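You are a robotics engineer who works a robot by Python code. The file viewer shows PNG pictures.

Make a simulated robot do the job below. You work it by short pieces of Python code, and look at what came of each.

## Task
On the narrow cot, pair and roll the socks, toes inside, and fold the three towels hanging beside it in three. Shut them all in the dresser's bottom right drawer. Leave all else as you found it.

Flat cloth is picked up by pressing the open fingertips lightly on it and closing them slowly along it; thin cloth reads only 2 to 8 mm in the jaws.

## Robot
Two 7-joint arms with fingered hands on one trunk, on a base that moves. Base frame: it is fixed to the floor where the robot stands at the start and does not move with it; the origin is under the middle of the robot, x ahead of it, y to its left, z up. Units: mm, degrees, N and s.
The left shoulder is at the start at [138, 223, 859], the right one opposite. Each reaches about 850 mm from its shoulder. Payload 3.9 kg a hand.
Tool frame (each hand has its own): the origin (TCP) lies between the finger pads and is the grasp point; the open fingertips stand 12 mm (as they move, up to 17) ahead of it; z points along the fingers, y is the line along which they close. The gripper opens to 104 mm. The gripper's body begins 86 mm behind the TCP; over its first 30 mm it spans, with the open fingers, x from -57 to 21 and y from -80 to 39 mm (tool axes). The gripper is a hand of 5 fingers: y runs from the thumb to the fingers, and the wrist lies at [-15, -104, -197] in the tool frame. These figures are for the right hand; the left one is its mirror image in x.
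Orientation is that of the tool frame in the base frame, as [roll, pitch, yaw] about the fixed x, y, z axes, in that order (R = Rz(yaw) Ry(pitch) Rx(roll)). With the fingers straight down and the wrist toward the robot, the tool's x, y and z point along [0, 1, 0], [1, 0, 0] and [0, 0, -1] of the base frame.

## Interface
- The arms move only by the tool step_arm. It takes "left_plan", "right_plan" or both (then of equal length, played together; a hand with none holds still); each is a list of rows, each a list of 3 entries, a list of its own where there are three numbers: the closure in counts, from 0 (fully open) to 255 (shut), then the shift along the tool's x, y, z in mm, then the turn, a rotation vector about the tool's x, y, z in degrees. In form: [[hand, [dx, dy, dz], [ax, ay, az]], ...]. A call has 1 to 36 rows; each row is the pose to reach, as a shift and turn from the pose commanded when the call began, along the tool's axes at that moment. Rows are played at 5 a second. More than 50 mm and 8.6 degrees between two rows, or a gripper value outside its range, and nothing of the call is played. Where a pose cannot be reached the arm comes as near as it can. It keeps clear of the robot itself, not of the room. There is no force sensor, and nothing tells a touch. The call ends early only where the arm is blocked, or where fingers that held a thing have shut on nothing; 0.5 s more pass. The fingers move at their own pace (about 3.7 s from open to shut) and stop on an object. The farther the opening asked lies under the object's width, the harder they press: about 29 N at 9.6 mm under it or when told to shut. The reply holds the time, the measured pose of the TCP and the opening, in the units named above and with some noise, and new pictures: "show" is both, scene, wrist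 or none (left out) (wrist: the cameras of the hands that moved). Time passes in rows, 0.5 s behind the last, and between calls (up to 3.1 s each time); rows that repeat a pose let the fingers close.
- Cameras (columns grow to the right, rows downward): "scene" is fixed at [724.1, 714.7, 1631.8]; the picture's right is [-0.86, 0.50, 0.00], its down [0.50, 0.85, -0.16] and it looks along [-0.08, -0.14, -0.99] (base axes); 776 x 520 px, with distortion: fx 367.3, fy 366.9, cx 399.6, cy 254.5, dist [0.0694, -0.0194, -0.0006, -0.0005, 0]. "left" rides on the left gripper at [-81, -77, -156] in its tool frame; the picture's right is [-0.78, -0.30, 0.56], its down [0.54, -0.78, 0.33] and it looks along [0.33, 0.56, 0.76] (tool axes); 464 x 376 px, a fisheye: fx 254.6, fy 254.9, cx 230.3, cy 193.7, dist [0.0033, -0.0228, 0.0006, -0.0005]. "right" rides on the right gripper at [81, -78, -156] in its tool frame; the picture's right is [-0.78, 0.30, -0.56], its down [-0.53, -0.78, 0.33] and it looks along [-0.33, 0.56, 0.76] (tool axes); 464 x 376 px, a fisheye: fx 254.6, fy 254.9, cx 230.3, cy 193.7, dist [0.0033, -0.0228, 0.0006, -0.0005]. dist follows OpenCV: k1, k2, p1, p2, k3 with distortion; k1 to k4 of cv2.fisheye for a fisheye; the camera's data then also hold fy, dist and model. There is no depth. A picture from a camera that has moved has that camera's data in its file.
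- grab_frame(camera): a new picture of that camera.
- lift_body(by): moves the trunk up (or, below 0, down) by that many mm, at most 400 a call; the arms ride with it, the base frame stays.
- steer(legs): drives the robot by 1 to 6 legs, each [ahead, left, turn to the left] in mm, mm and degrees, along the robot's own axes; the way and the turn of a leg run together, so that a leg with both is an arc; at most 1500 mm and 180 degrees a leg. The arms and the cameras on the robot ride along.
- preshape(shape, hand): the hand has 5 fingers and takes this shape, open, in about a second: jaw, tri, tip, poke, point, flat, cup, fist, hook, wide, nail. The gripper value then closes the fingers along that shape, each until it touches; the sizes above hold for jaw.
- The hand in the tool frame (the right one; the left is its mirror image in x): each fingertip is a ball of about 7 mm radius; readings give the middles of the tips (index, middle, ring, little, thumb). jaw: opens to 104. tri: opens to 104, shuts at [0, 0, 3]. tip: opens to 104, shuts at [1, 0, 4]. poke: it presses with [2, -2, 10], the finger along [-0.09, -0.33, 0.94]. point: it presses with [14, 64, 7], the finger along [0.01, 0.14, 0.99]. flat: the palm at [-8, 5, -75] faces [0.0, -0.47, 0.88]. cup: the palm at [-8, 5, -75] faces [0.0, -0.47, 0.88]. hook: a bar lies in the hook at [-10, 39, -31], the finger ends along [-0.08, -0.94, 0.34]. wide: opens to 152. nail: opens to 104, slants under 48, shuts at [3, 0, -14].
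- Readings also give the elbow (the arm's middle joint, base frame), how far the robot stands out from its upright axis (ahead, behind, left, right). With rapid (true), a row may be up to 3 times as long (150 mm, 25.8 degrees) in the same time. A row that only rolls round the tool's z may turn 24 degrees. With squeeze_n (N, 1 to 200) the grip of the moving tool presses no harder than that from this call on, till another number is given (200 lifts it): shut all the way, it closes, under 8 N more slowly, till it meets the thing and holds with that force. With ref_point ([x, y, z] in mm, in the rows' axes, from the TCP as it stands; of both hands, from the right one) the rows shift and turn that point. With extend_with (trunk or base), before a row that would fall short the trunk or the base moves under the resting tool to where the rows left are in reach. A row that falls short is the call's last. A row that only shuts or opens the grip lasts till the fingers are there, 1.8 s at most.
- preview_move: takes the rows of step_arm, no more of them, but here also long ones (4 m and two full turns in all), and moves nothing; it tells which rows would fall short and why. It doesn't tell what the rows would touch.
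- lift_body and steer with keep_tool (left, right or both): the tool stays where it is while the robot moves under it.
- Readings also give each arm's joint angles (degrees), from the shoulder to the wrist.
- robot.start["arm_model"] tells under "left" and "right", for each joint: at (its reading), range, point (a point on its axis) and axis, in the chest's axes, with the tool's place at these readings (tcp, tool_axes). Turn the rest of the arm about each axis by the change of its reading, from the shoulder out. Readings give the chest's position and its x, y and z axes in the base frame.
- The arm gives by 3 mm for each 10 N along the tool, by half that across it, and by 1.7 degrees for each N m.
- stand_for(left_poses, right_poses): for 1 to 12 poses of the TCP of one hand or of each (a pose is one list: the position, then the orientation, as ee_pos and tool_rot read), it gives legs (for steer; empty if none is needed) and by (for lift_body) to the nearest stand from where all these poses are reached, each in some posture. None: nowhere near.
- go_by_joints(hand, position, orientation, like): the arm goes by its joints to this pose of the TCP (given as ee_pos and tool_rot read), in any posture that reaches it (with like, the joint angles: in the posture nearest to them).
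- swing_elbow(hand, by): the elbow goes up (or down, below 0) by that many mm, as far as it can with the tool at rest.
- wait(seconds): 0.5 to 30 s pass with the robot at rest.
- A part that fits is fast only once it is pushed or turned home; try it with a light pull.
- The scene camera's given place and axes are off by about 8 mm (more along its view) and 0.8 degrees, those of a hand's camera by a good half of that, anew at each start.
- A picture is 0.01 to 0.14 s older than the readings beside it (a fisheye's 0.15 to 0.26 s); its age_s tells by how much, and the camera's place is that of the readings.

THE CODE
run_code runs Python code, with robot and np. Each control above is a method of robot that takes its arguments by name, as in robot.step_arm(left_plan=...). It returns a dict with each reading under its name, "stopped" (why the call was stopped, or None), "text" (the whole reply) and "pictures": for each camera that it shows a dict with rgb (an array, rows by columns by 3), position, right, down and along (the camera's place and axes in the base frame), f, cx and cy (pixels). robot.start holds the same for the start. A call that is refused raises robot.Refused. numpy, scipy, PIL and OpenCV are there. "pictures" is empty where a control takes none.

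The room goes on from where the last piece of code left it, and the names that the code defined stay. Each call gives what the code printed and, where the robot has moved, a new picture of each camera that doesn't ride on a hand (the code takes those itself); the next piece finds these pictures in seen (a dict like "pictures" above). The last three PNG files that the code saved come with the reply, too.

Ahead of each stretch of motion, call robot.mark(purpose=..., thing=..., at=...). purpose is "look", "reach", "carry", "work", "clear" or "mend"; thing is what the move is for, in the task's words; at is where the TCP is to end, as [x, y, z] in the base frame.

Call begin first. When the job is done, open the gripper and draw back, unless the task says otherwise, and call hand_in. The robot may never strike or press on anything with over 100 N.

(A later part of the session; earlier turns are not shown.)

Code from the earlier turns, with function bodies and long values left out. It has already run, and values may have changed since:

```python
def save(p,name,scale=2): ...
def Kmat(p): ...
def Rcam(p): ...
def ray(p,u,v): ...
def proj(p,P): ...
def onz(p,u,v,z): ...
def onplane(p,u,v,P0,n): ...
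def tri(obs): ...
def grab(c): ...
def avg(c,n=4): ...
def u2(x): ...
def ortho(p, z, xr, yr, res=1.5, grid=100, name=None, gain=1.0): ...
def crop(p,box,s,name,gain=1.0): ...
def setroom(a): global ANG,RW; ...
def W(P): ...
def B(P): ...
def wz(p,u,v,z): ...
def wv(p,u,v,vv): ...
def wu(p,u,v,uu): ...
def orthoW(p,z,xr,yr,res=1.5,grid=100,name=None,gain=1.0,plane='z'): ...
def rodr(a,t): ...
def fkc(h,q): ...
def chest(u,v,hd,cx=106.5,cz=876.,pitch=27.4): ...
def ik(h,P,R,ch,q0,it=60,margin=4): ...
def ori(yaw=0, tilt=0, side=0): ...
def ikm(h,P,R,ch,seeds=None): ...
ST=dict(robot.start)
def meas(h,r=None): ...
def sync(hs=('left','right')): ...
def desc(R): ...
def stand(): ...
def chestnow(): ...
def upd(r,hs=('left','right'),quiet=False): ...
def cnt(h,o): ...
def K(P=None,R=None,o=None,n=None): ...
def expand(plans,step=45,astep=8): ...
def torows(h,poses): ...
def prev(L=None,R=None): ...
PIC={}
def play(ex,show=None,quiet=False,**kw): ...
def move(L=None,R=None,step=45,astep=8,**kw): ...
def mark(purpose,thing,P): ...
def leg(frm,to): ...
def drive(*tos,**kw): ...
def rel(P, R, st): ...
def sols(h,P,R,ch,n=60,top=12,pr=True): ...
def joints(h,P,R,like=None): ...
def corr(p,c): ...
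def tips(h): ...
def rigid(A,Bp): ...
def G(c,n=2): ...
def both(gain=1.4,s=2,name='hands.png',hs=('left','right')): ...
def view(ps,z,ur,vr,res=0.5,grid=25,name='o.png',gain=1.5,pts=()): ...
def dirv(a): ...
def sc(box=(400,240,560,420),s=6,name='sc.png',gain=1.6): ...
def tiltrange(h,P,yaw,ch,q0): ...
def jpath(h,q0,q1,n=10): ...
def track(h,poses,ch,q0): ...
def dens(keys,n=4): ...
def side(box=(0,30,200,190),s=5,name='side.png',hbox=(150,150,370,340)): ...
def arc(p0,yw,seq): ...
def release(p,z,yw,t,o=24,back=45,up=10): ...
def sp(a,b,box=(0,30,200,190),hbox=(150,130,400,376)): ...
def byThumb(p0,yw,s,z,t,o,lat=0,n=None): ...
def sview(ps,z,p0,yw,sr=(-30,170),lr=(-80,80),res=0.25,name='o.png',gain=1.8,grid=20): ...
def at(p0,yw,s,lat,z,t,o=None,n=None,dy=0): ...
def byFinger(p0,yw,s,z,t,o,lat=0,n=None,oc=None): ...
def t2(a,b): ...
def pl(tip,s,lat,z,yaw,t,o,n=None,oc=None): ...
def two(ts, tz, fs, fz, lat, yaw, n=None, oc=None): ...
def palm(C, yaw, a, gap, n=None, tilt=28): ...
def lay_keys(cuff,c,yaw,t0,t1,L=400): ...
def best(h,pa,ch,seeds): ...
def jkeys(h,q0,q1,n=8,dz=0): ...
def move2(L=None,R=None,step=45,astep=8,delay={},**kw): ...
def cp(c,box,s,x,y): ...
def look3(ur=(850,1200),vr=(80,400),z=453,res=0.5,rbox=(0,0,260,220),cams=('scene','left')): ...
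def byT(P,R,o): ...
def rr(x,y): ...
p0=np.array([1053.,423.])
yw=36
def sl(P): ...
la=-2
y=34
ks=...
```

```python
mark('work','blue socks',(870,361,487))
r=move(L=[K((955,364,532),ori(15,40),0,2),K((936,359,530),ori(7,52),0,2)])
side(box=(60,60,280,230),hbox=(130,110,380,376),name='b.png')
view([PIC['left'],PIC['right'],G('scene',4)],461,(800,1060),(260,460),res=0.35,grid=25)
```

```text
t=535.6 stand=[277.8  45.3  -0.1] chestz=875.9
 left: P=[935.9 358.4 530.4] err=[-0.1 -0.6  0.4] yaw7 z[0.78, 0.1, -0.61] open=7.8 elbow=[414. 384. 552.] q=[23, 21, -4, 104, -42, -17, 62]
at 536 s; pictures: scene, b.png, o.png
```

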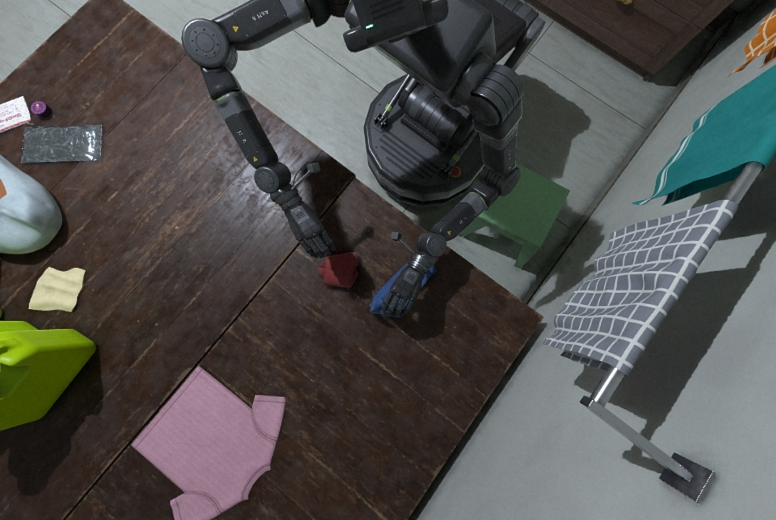

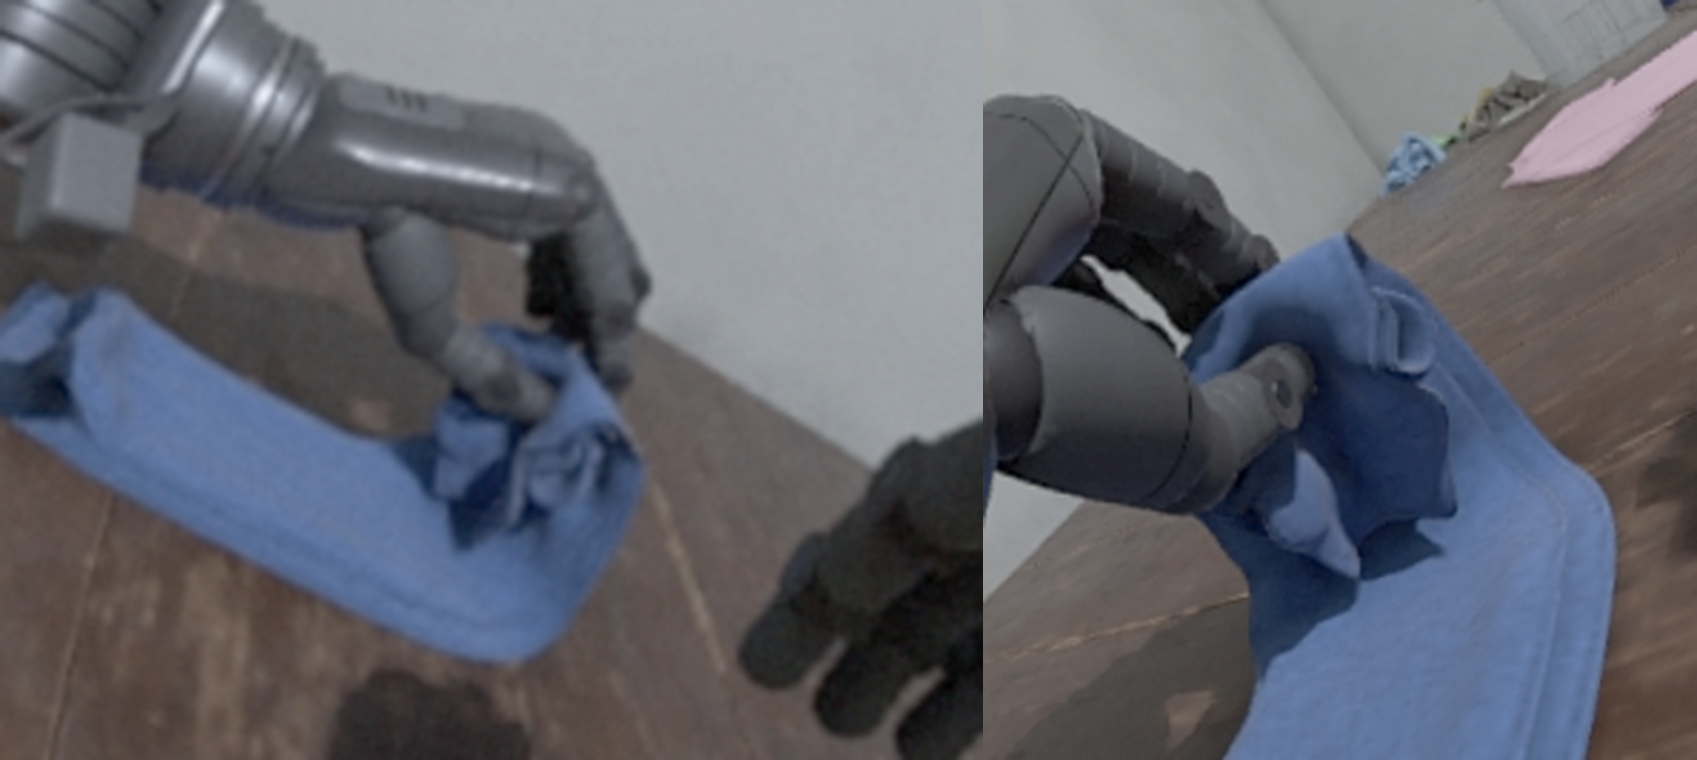

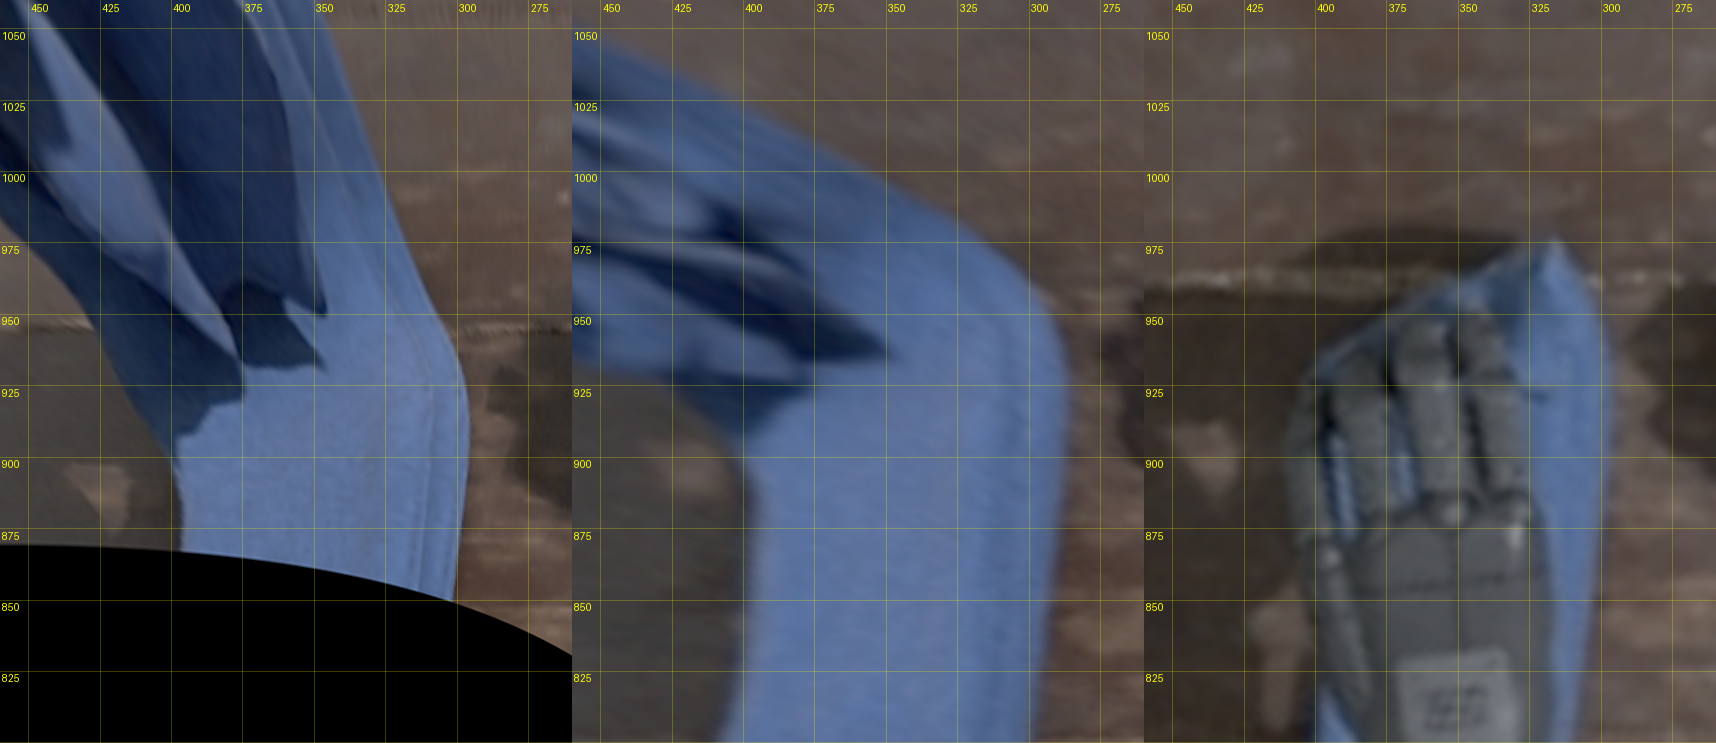

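```python
p0=np.array([935.,353.]); yw=-6; d_=dirv(yw); la=0; y=-6
r=move(L=[K((928,358,522),ori(4,53),0,2),K((903,358,514),ori(-1,54),0,2),K((881,359,500),ori(-5,54),0,2),pl('c',66,la,490,y,53,0,n=2)])
side(box=(40,60,260,230),hbox=(130,110,380,376),name='a.png')
r=move(L=[two(82,474,62,495,la,y,n=2),two(100,476,63,493,la,y,n=3),two(112,486,62,484,la,y,n=3),two(112,490,60,475,la,y,n=2)])
side(box=(40,60,260,230),hbox=(130,110,380,376),name='b.png')
sview([PIC['left'],PIC['right'],G('scene',4)],468,p0,yw,sr=(-50,220),lr=(-80,80),res=0.28)
```

```text
t=537.7 stand=[277.8  45.3  -0.1] chestz=875.9
 left: P=[868.8 358.8 490. ] err=[-0.6 -1.1  0. ] yaw-6 z[0.79, -0.08, -0.6] open=7.2 elbow=[348. 388. 561.] q=[10, 21, 6, 103, -42, 7, 64]
t=541.8 stand=[277.8  45.3   0. ] chestz=875.5
 left: P=[850.  361.3 487. ] err=[-0.3 -0.6  1.1] yaw-6 z[-0.26, 0.03, -0.97] open=39.5 elbow=[541. 538. 720.] q=[64, 58, -48, 103, 54, -70, 30]
at 542 s; pictures: scene, a.png, b.png, o.png
```

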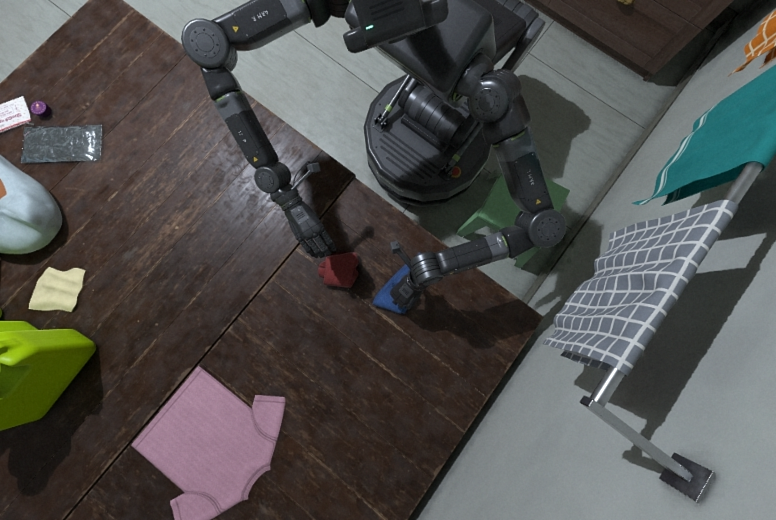

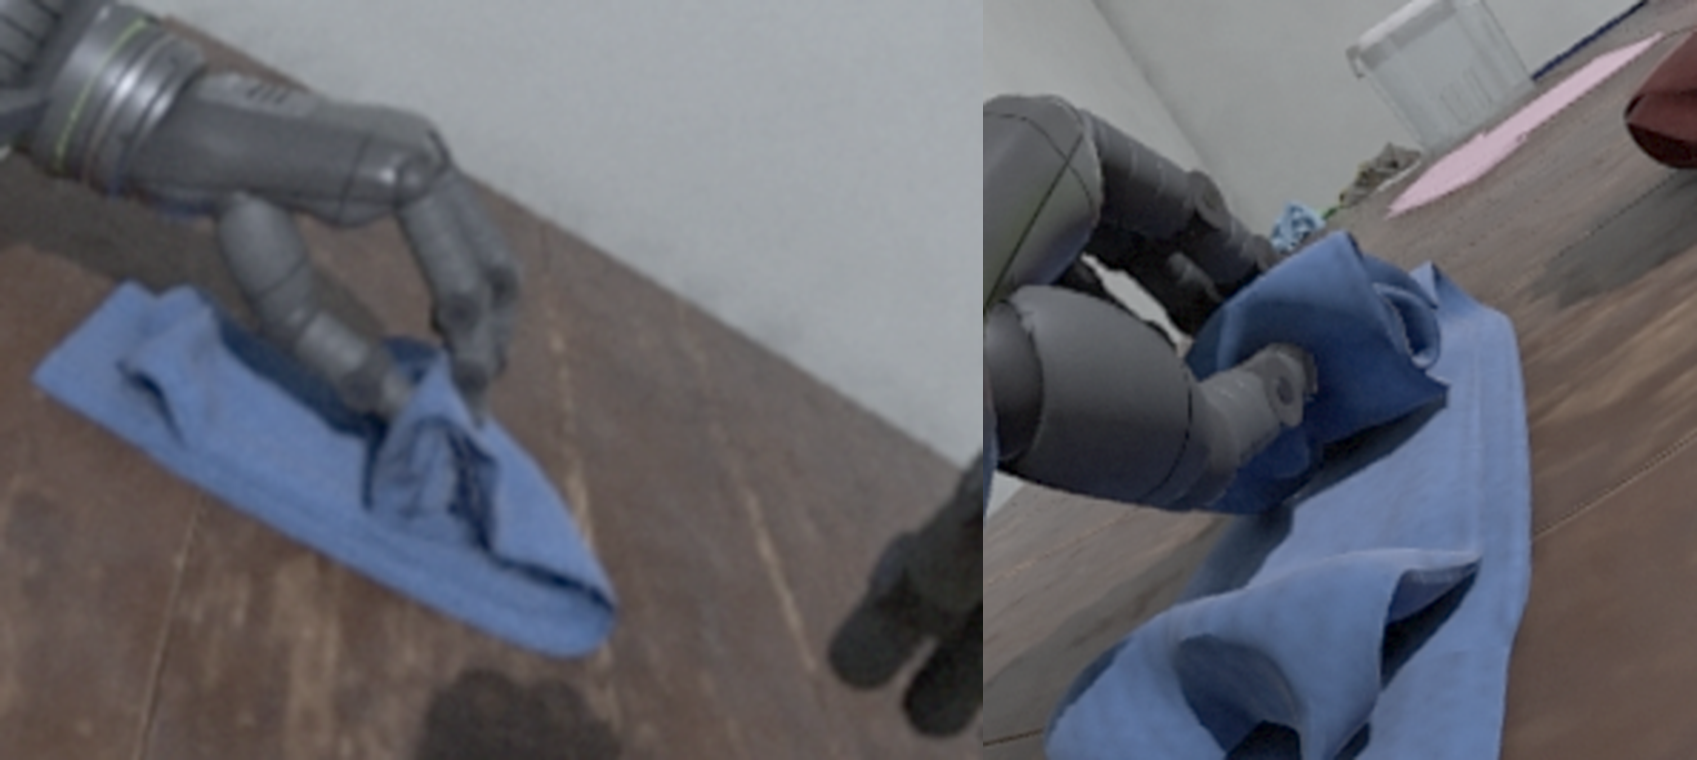

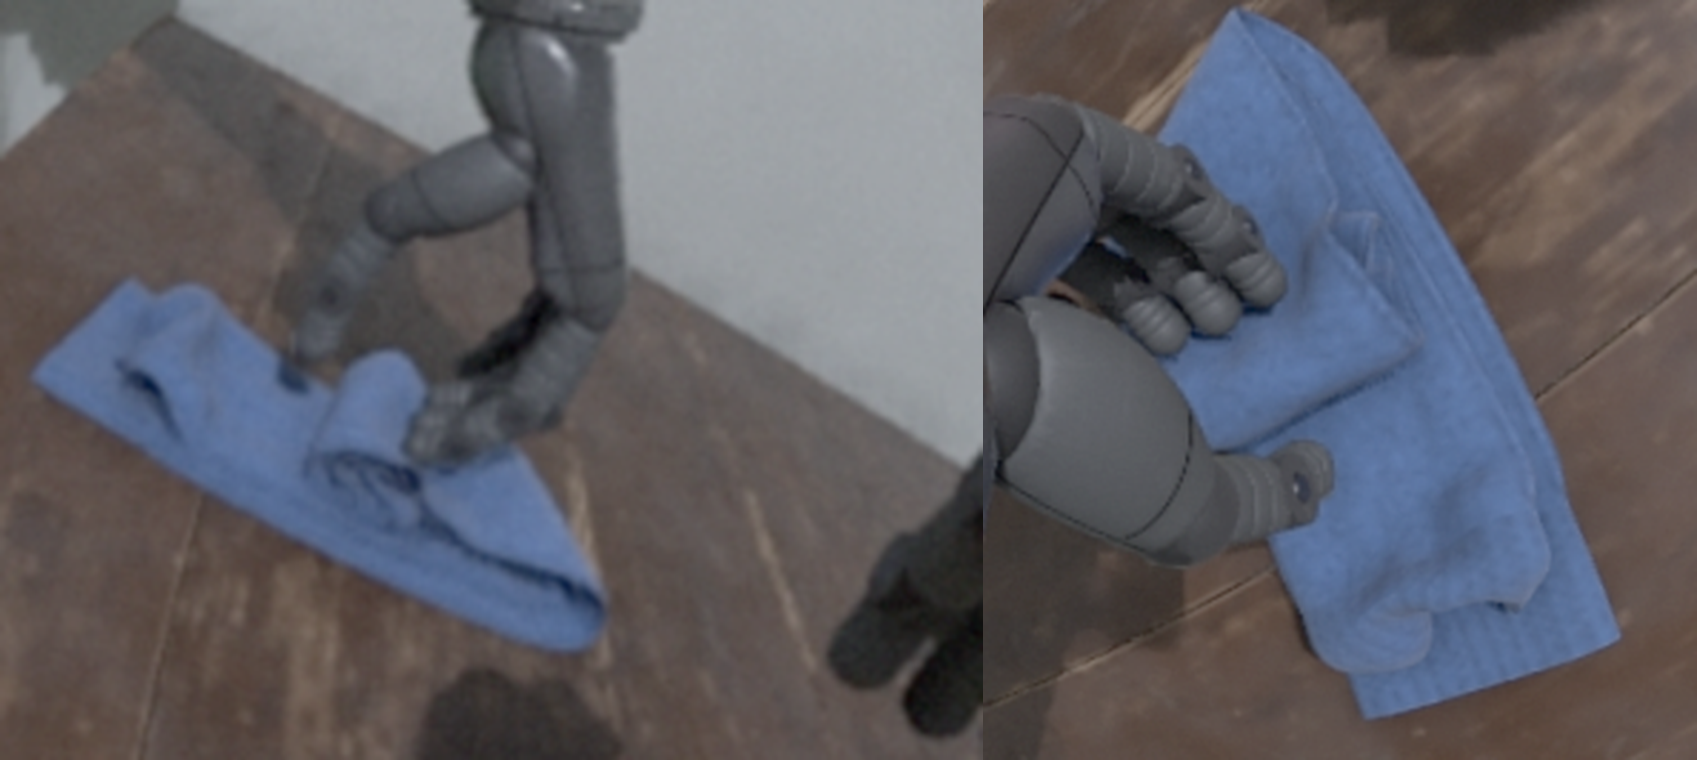

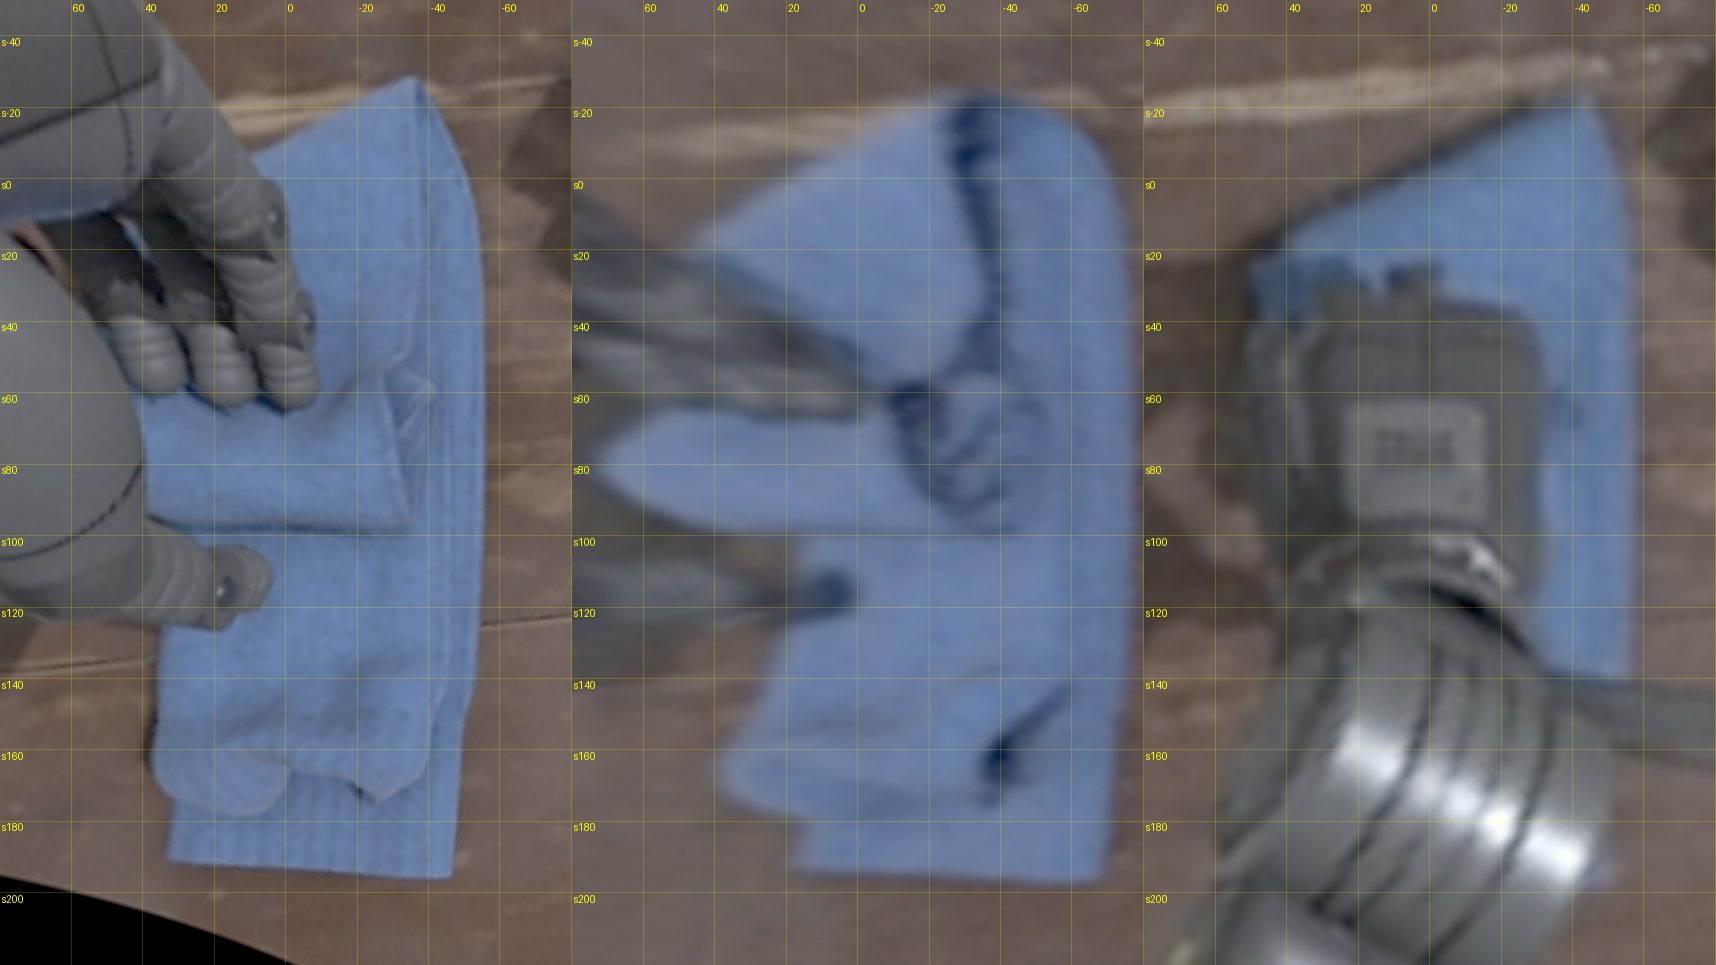

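```python
pL,ywL=p0.copy(),yw
def kl(s,lat,z,yaw,t,o=0,n=2): return K((*(pL-s*dirv(ywL)+lat*dirv(ywL+90)),z),ori(yaw,t),o,n)
p0=np.array([938.,349.]); yw=18; d_=dirv(yw); la=0; y=18
ks=[kl(70,0,513,0,-10,38),two(40,503,-14,494,la,14,n=2),two(31,485,-19,474,la,y,n=2),two(31,466,-18,456.5,la,y,n=2),two(31,464.5,-5,456.5,la,y,n=3),two(31,464,8,457.5,la,y,n=3),pl('c',20,la,464,y,-12,0,n=3),K(n=2)]
r=prev(L=ks)
tr=track('left',[(k['P'],k['R']) for k in ks[:-1]],chestnow(),ST['left_joint angles']); print(tr[:3])
mark('work','blue socks',ks[-2]['P'])
r=move(L=ks)
side(box=(40,60,260,230),hbox=(130,110,380,376),name='a.png')
if ST['left_opening']>4:
    r=move(L=[kl(16,-4,484,16,-2),kl(28,-4,506,12,16),kl(55,-4,522,7,34),kl(88,-4,522,2,46)])
    side(box=(40,60,260,230),hbox=(130,110,380,376),name='b.png')
    sview([PIC['left'],PIC['right'],G('scene',4)],465,pL,ywL,sr=(-20,240),lr=(-80,80),res=0.28)
```

```text
every row is in reach
left fingertips at the last pose, as now bent (base frame): [[747.0, 674.0, 455.0], [736.0, 687.0, 456.0], [725.0, 701.0, 459.0], [719.0, 715.0, 470.0], [702.0, 646.0, 467.0]]
(0, 38, 539)
t=546.2 stand=[277.8  45.3  -0.1] chestz=875.5
 left: P=[919.4 342.1 465.6] err=[ 0.4 -0.7  1.6] yaw18 z[-0.2, -0.07, -0.98] open=10.4 elbow=[590. 486. 684.] q=[69, 45, -49, 90, 38, -76, 53]
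t=548.7 stand=[277.8  45.3  -0.1] chestz=875.9
 left: P=[846.8 357.3 522.4] err=[-0.3 -0.9  0.4] yaw2 z[0.72, 0.03, -0.69] open=9.1 elbow=[427. 556. 704.] q=[25, 64, -41, 118, -56, -49, 111]
at 549 s; pictures: scene, a.png, b.png, o.png
```

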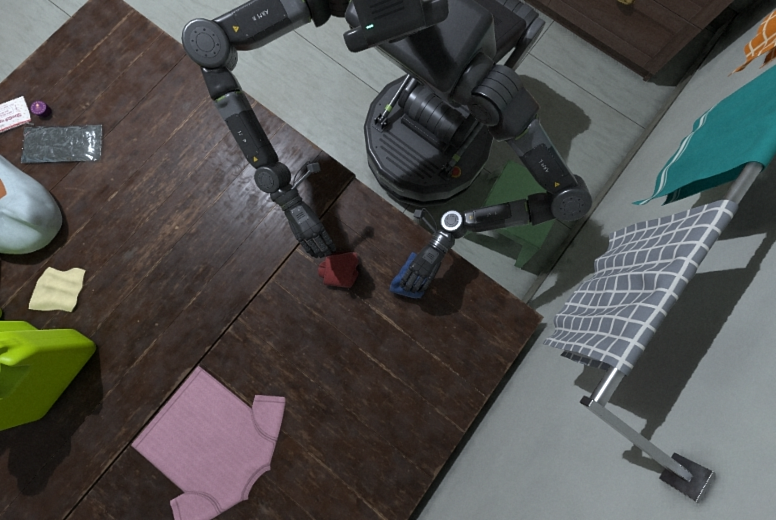

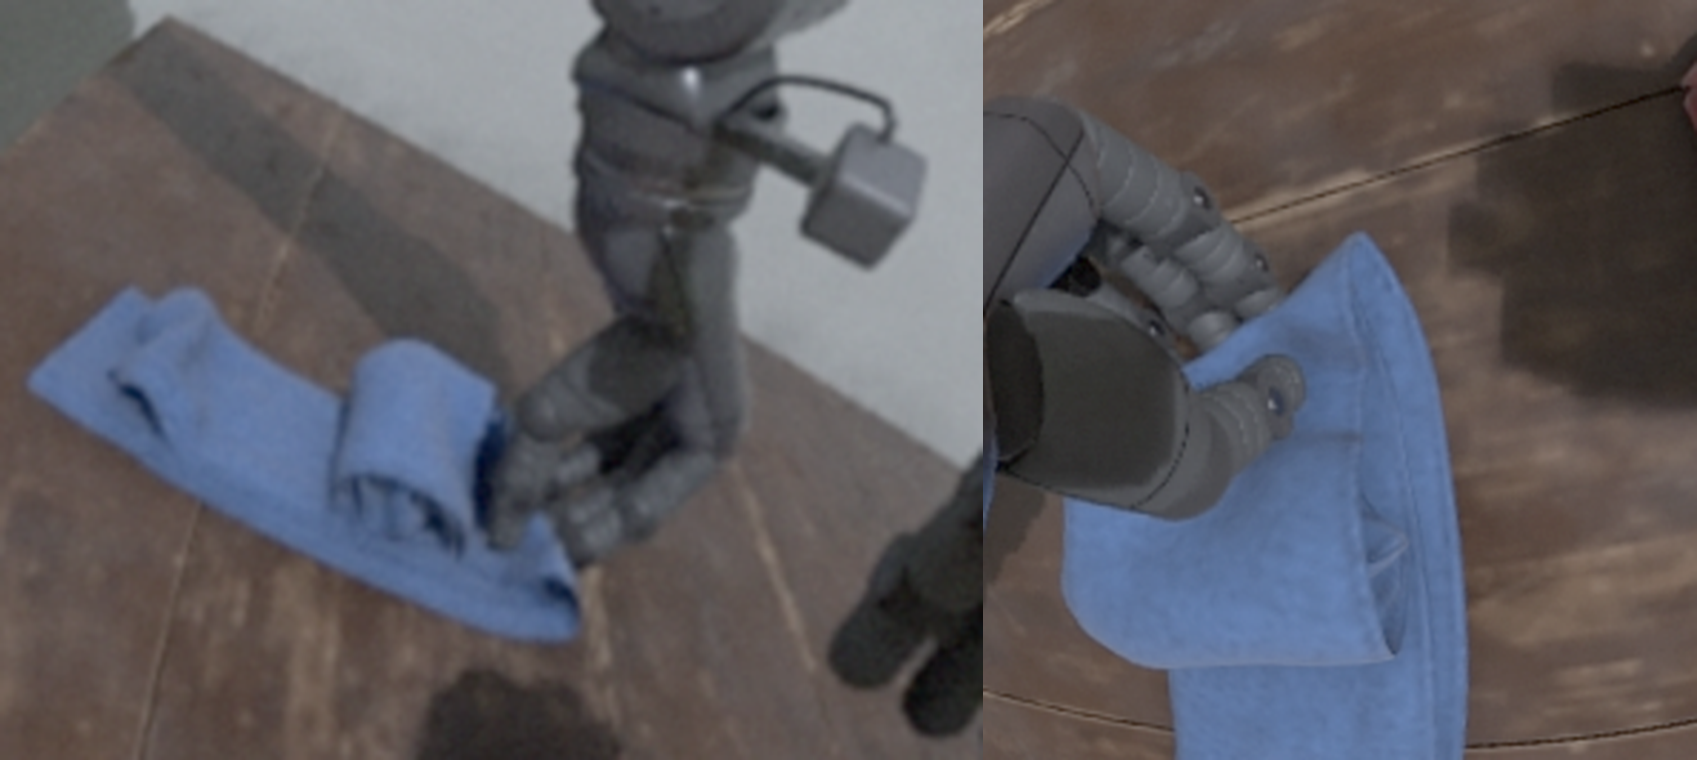

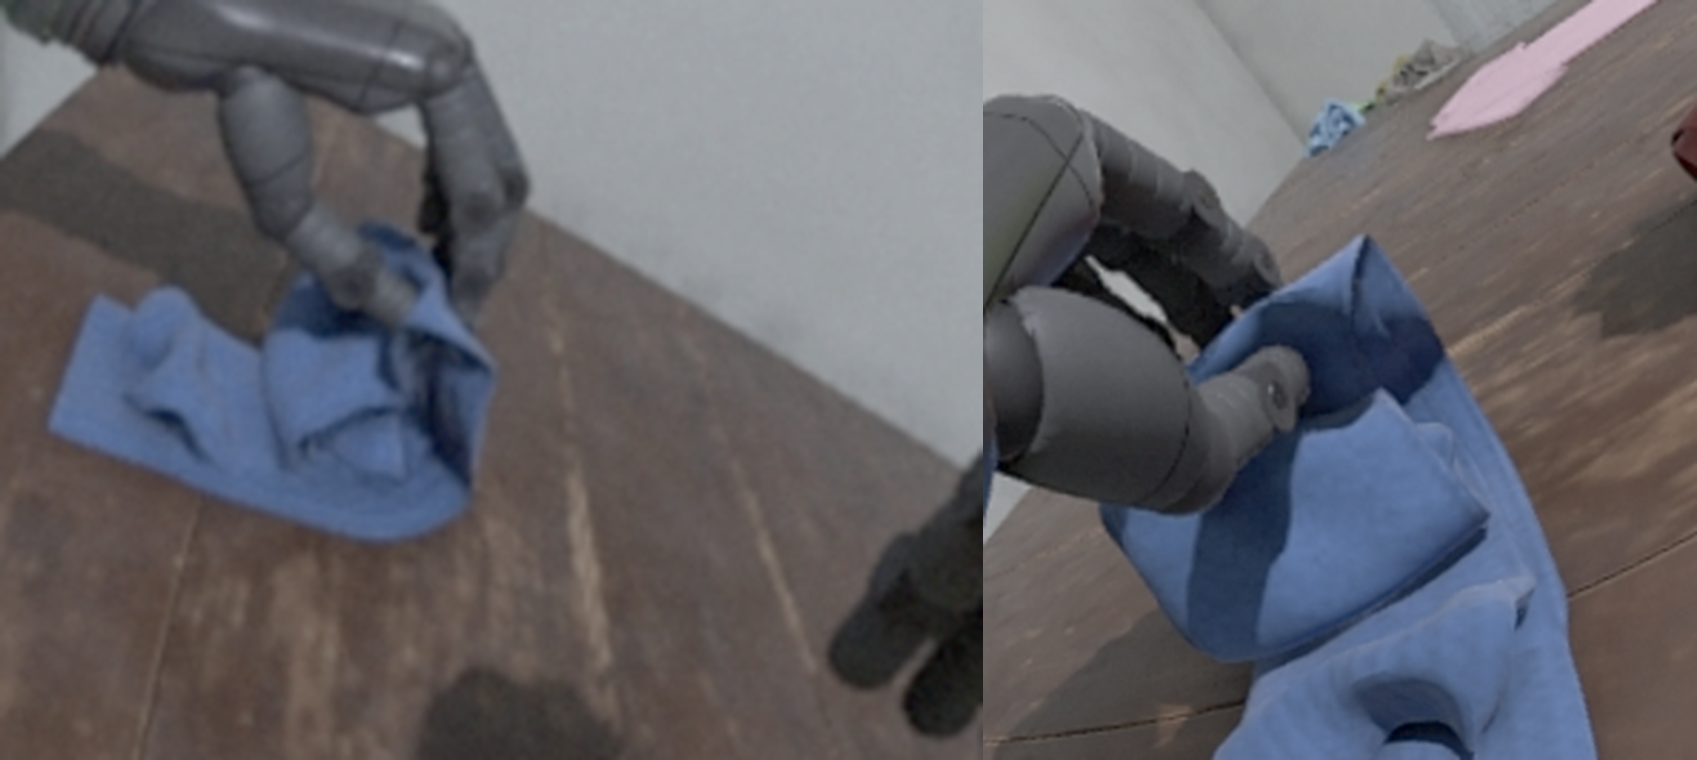

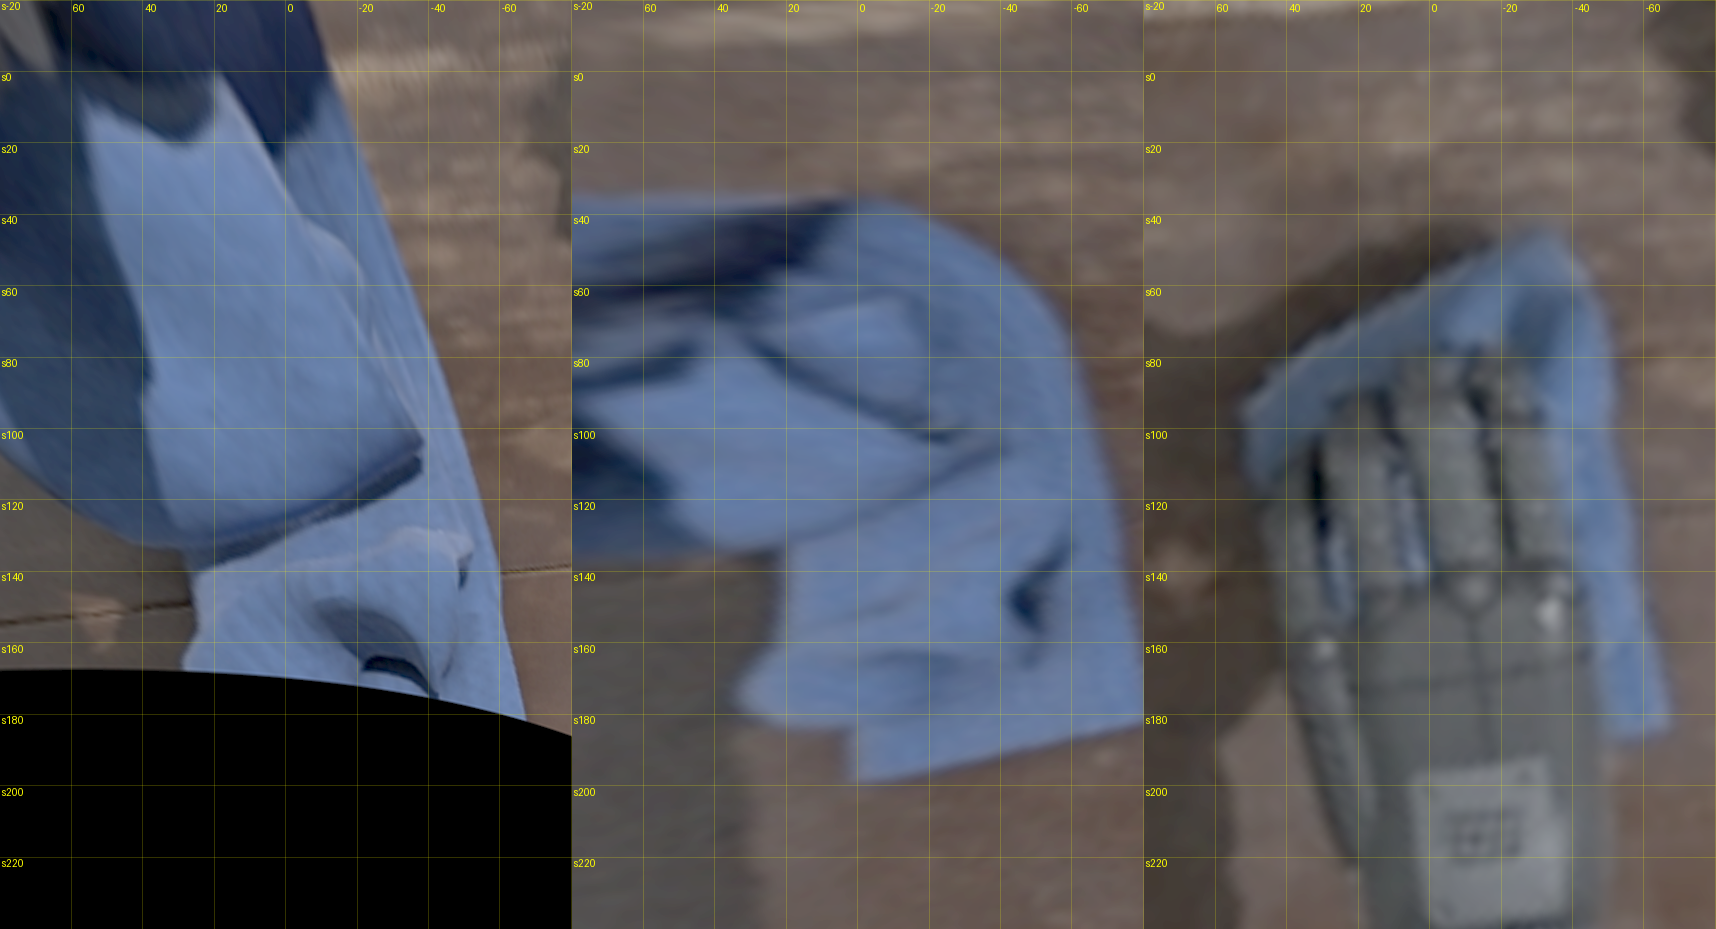

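```python
r=move(L=[kl(112,-9,515,0,52),kl(131,-13,499,-2,54)])
side(box=(20,60,240,230),hbox=(130,110,380,376),name='b.png')
sview([PIC['right'],G('scene',4)],475,pL,ywL,sr=(20,240),lr=(-90,80),res=0.25)
```

```text
t=550.5 stand=[277.8  45.3  -0.1] chestz=875.9
 left: P=[803.1 352.7 498.8] err=[-0.3 -1.1 -0.2] yaw-2 z[0.81, -0.03, -0.59] open=8.6 elbow=[400. 553. 698.] q=[15, 63, -42, 113, -82, -53, 130]
at 551 s; pictures: scene, b.png, o.png
```

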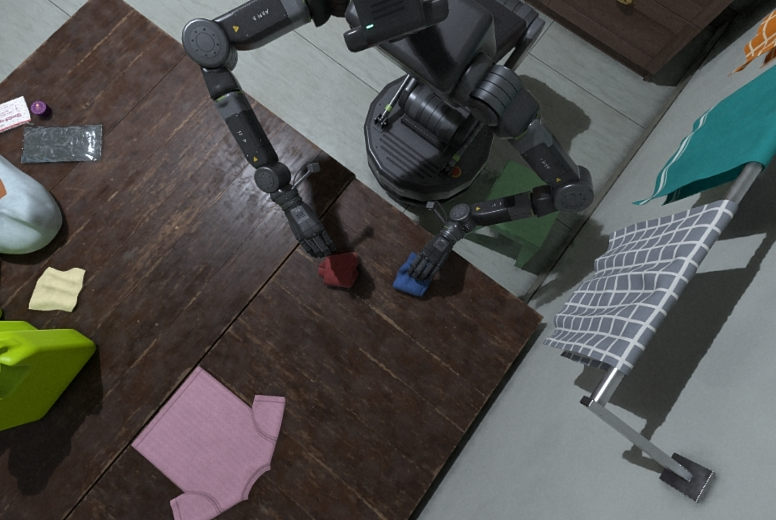

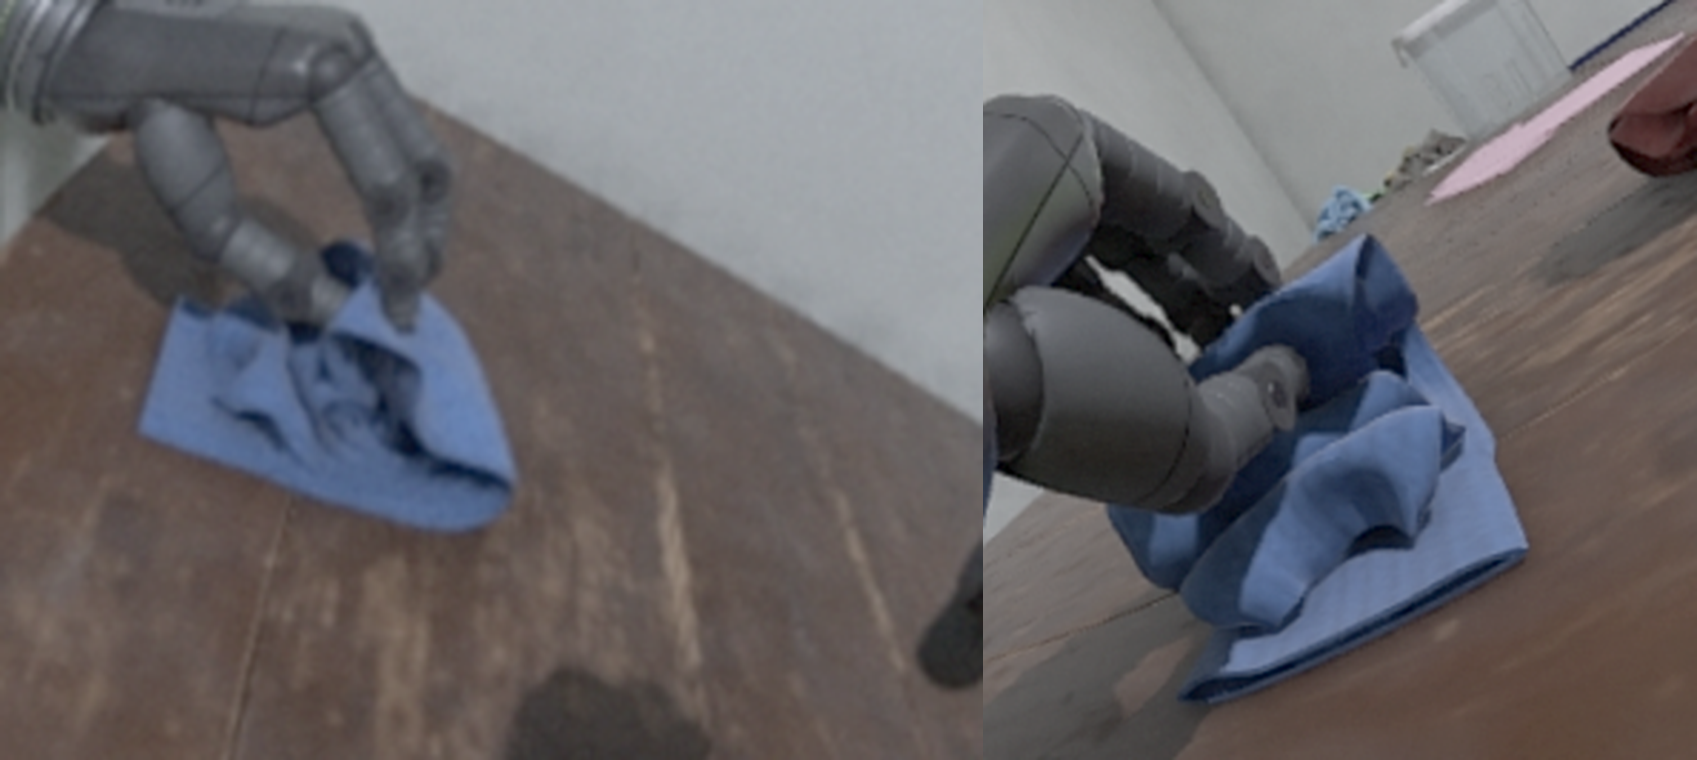

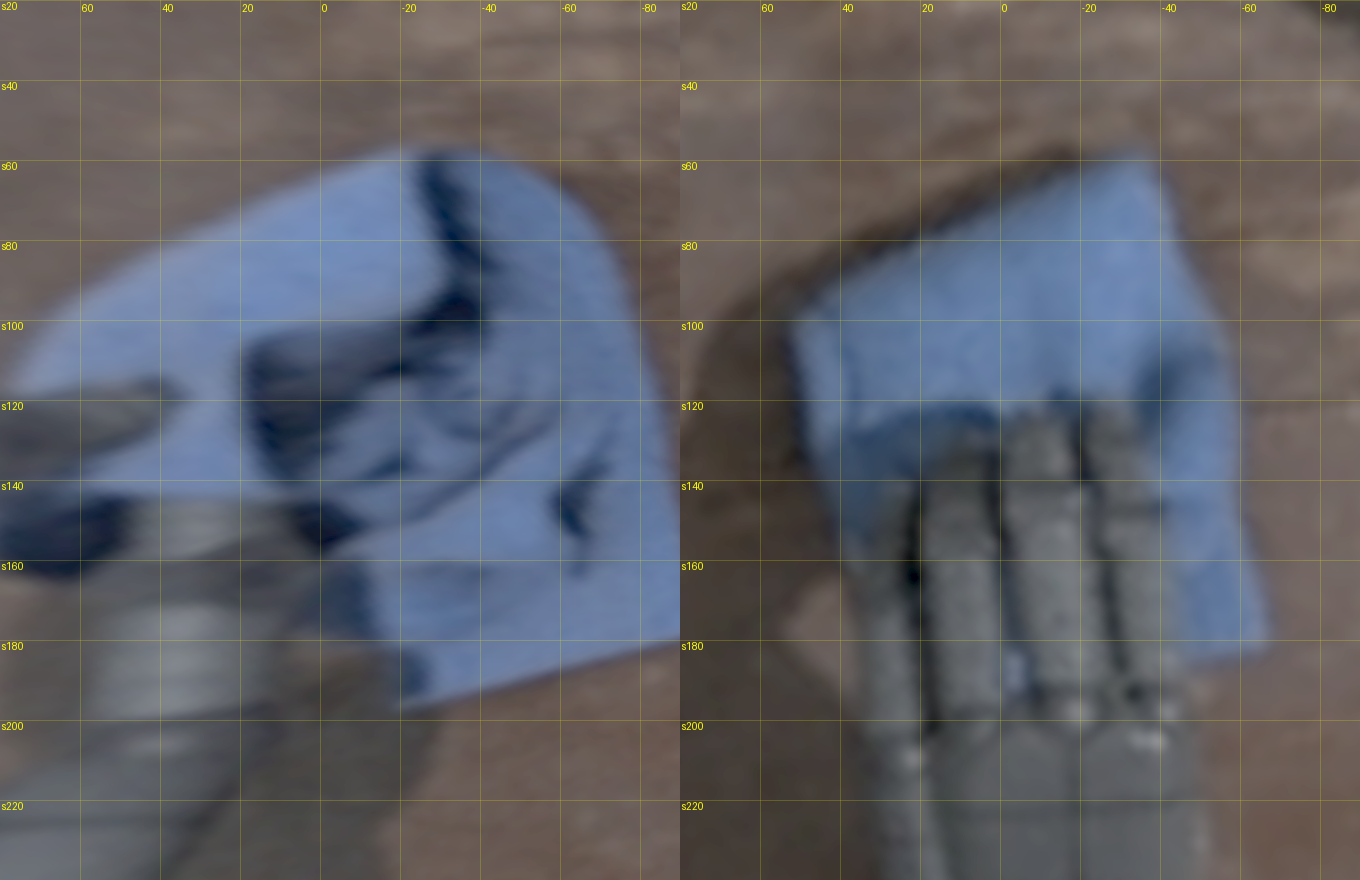

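```python
p0,yw=pL.copy(),ywL; d_=dirv(yw); la=-13; y=0
r=move(L=[kl(136,-14,495,-1,52,0,1),two(152,484,131,499,la,y,n=2),two(166,490,130,496,la,y,n=3),two(172,496,128,486,la,3,n=3)])
side(box=(20,60,240,230),hbox=(130,110,380,376),name='a.png')
r=move(L=[two(166,516,120,506,la+4,7,n=3)])
side(box=(20,60,240,230),hbox=(130,110,380,376),name='b.png')
sview([PIC['left'],PIC['right'],G('scene',4)],480,pL,ywL,sr=(20,240),lr=(-90,80),res=0.28)
```

```text
t=553.1 stand=[277.8  45.3  -0.1] chestz=875.5
 left: P=[785.  355.5 494.6] err=[-0.2 -0.3  0.2] yaw3 z[-0.2, -0.01, -0.98] open=29.1 elbow=[493. 567. 746.] q=[55, 68, -47, 120, 44, -68, 53]
t=554.6 stand=[277.8  45.3  -0.1] chestz=875.5
 left: P=[792.2 358.8 515. ] err=[-0.3 -0.2  0.6] yaw7 z[-0.19, -0.02, -0.98] open=31.1 elbow=[497. 567. 749.] q=[57, 68, -46, 121, 45, -73, 56]
at 555 s; pictures: scene, a.png, b.png, o.png
```

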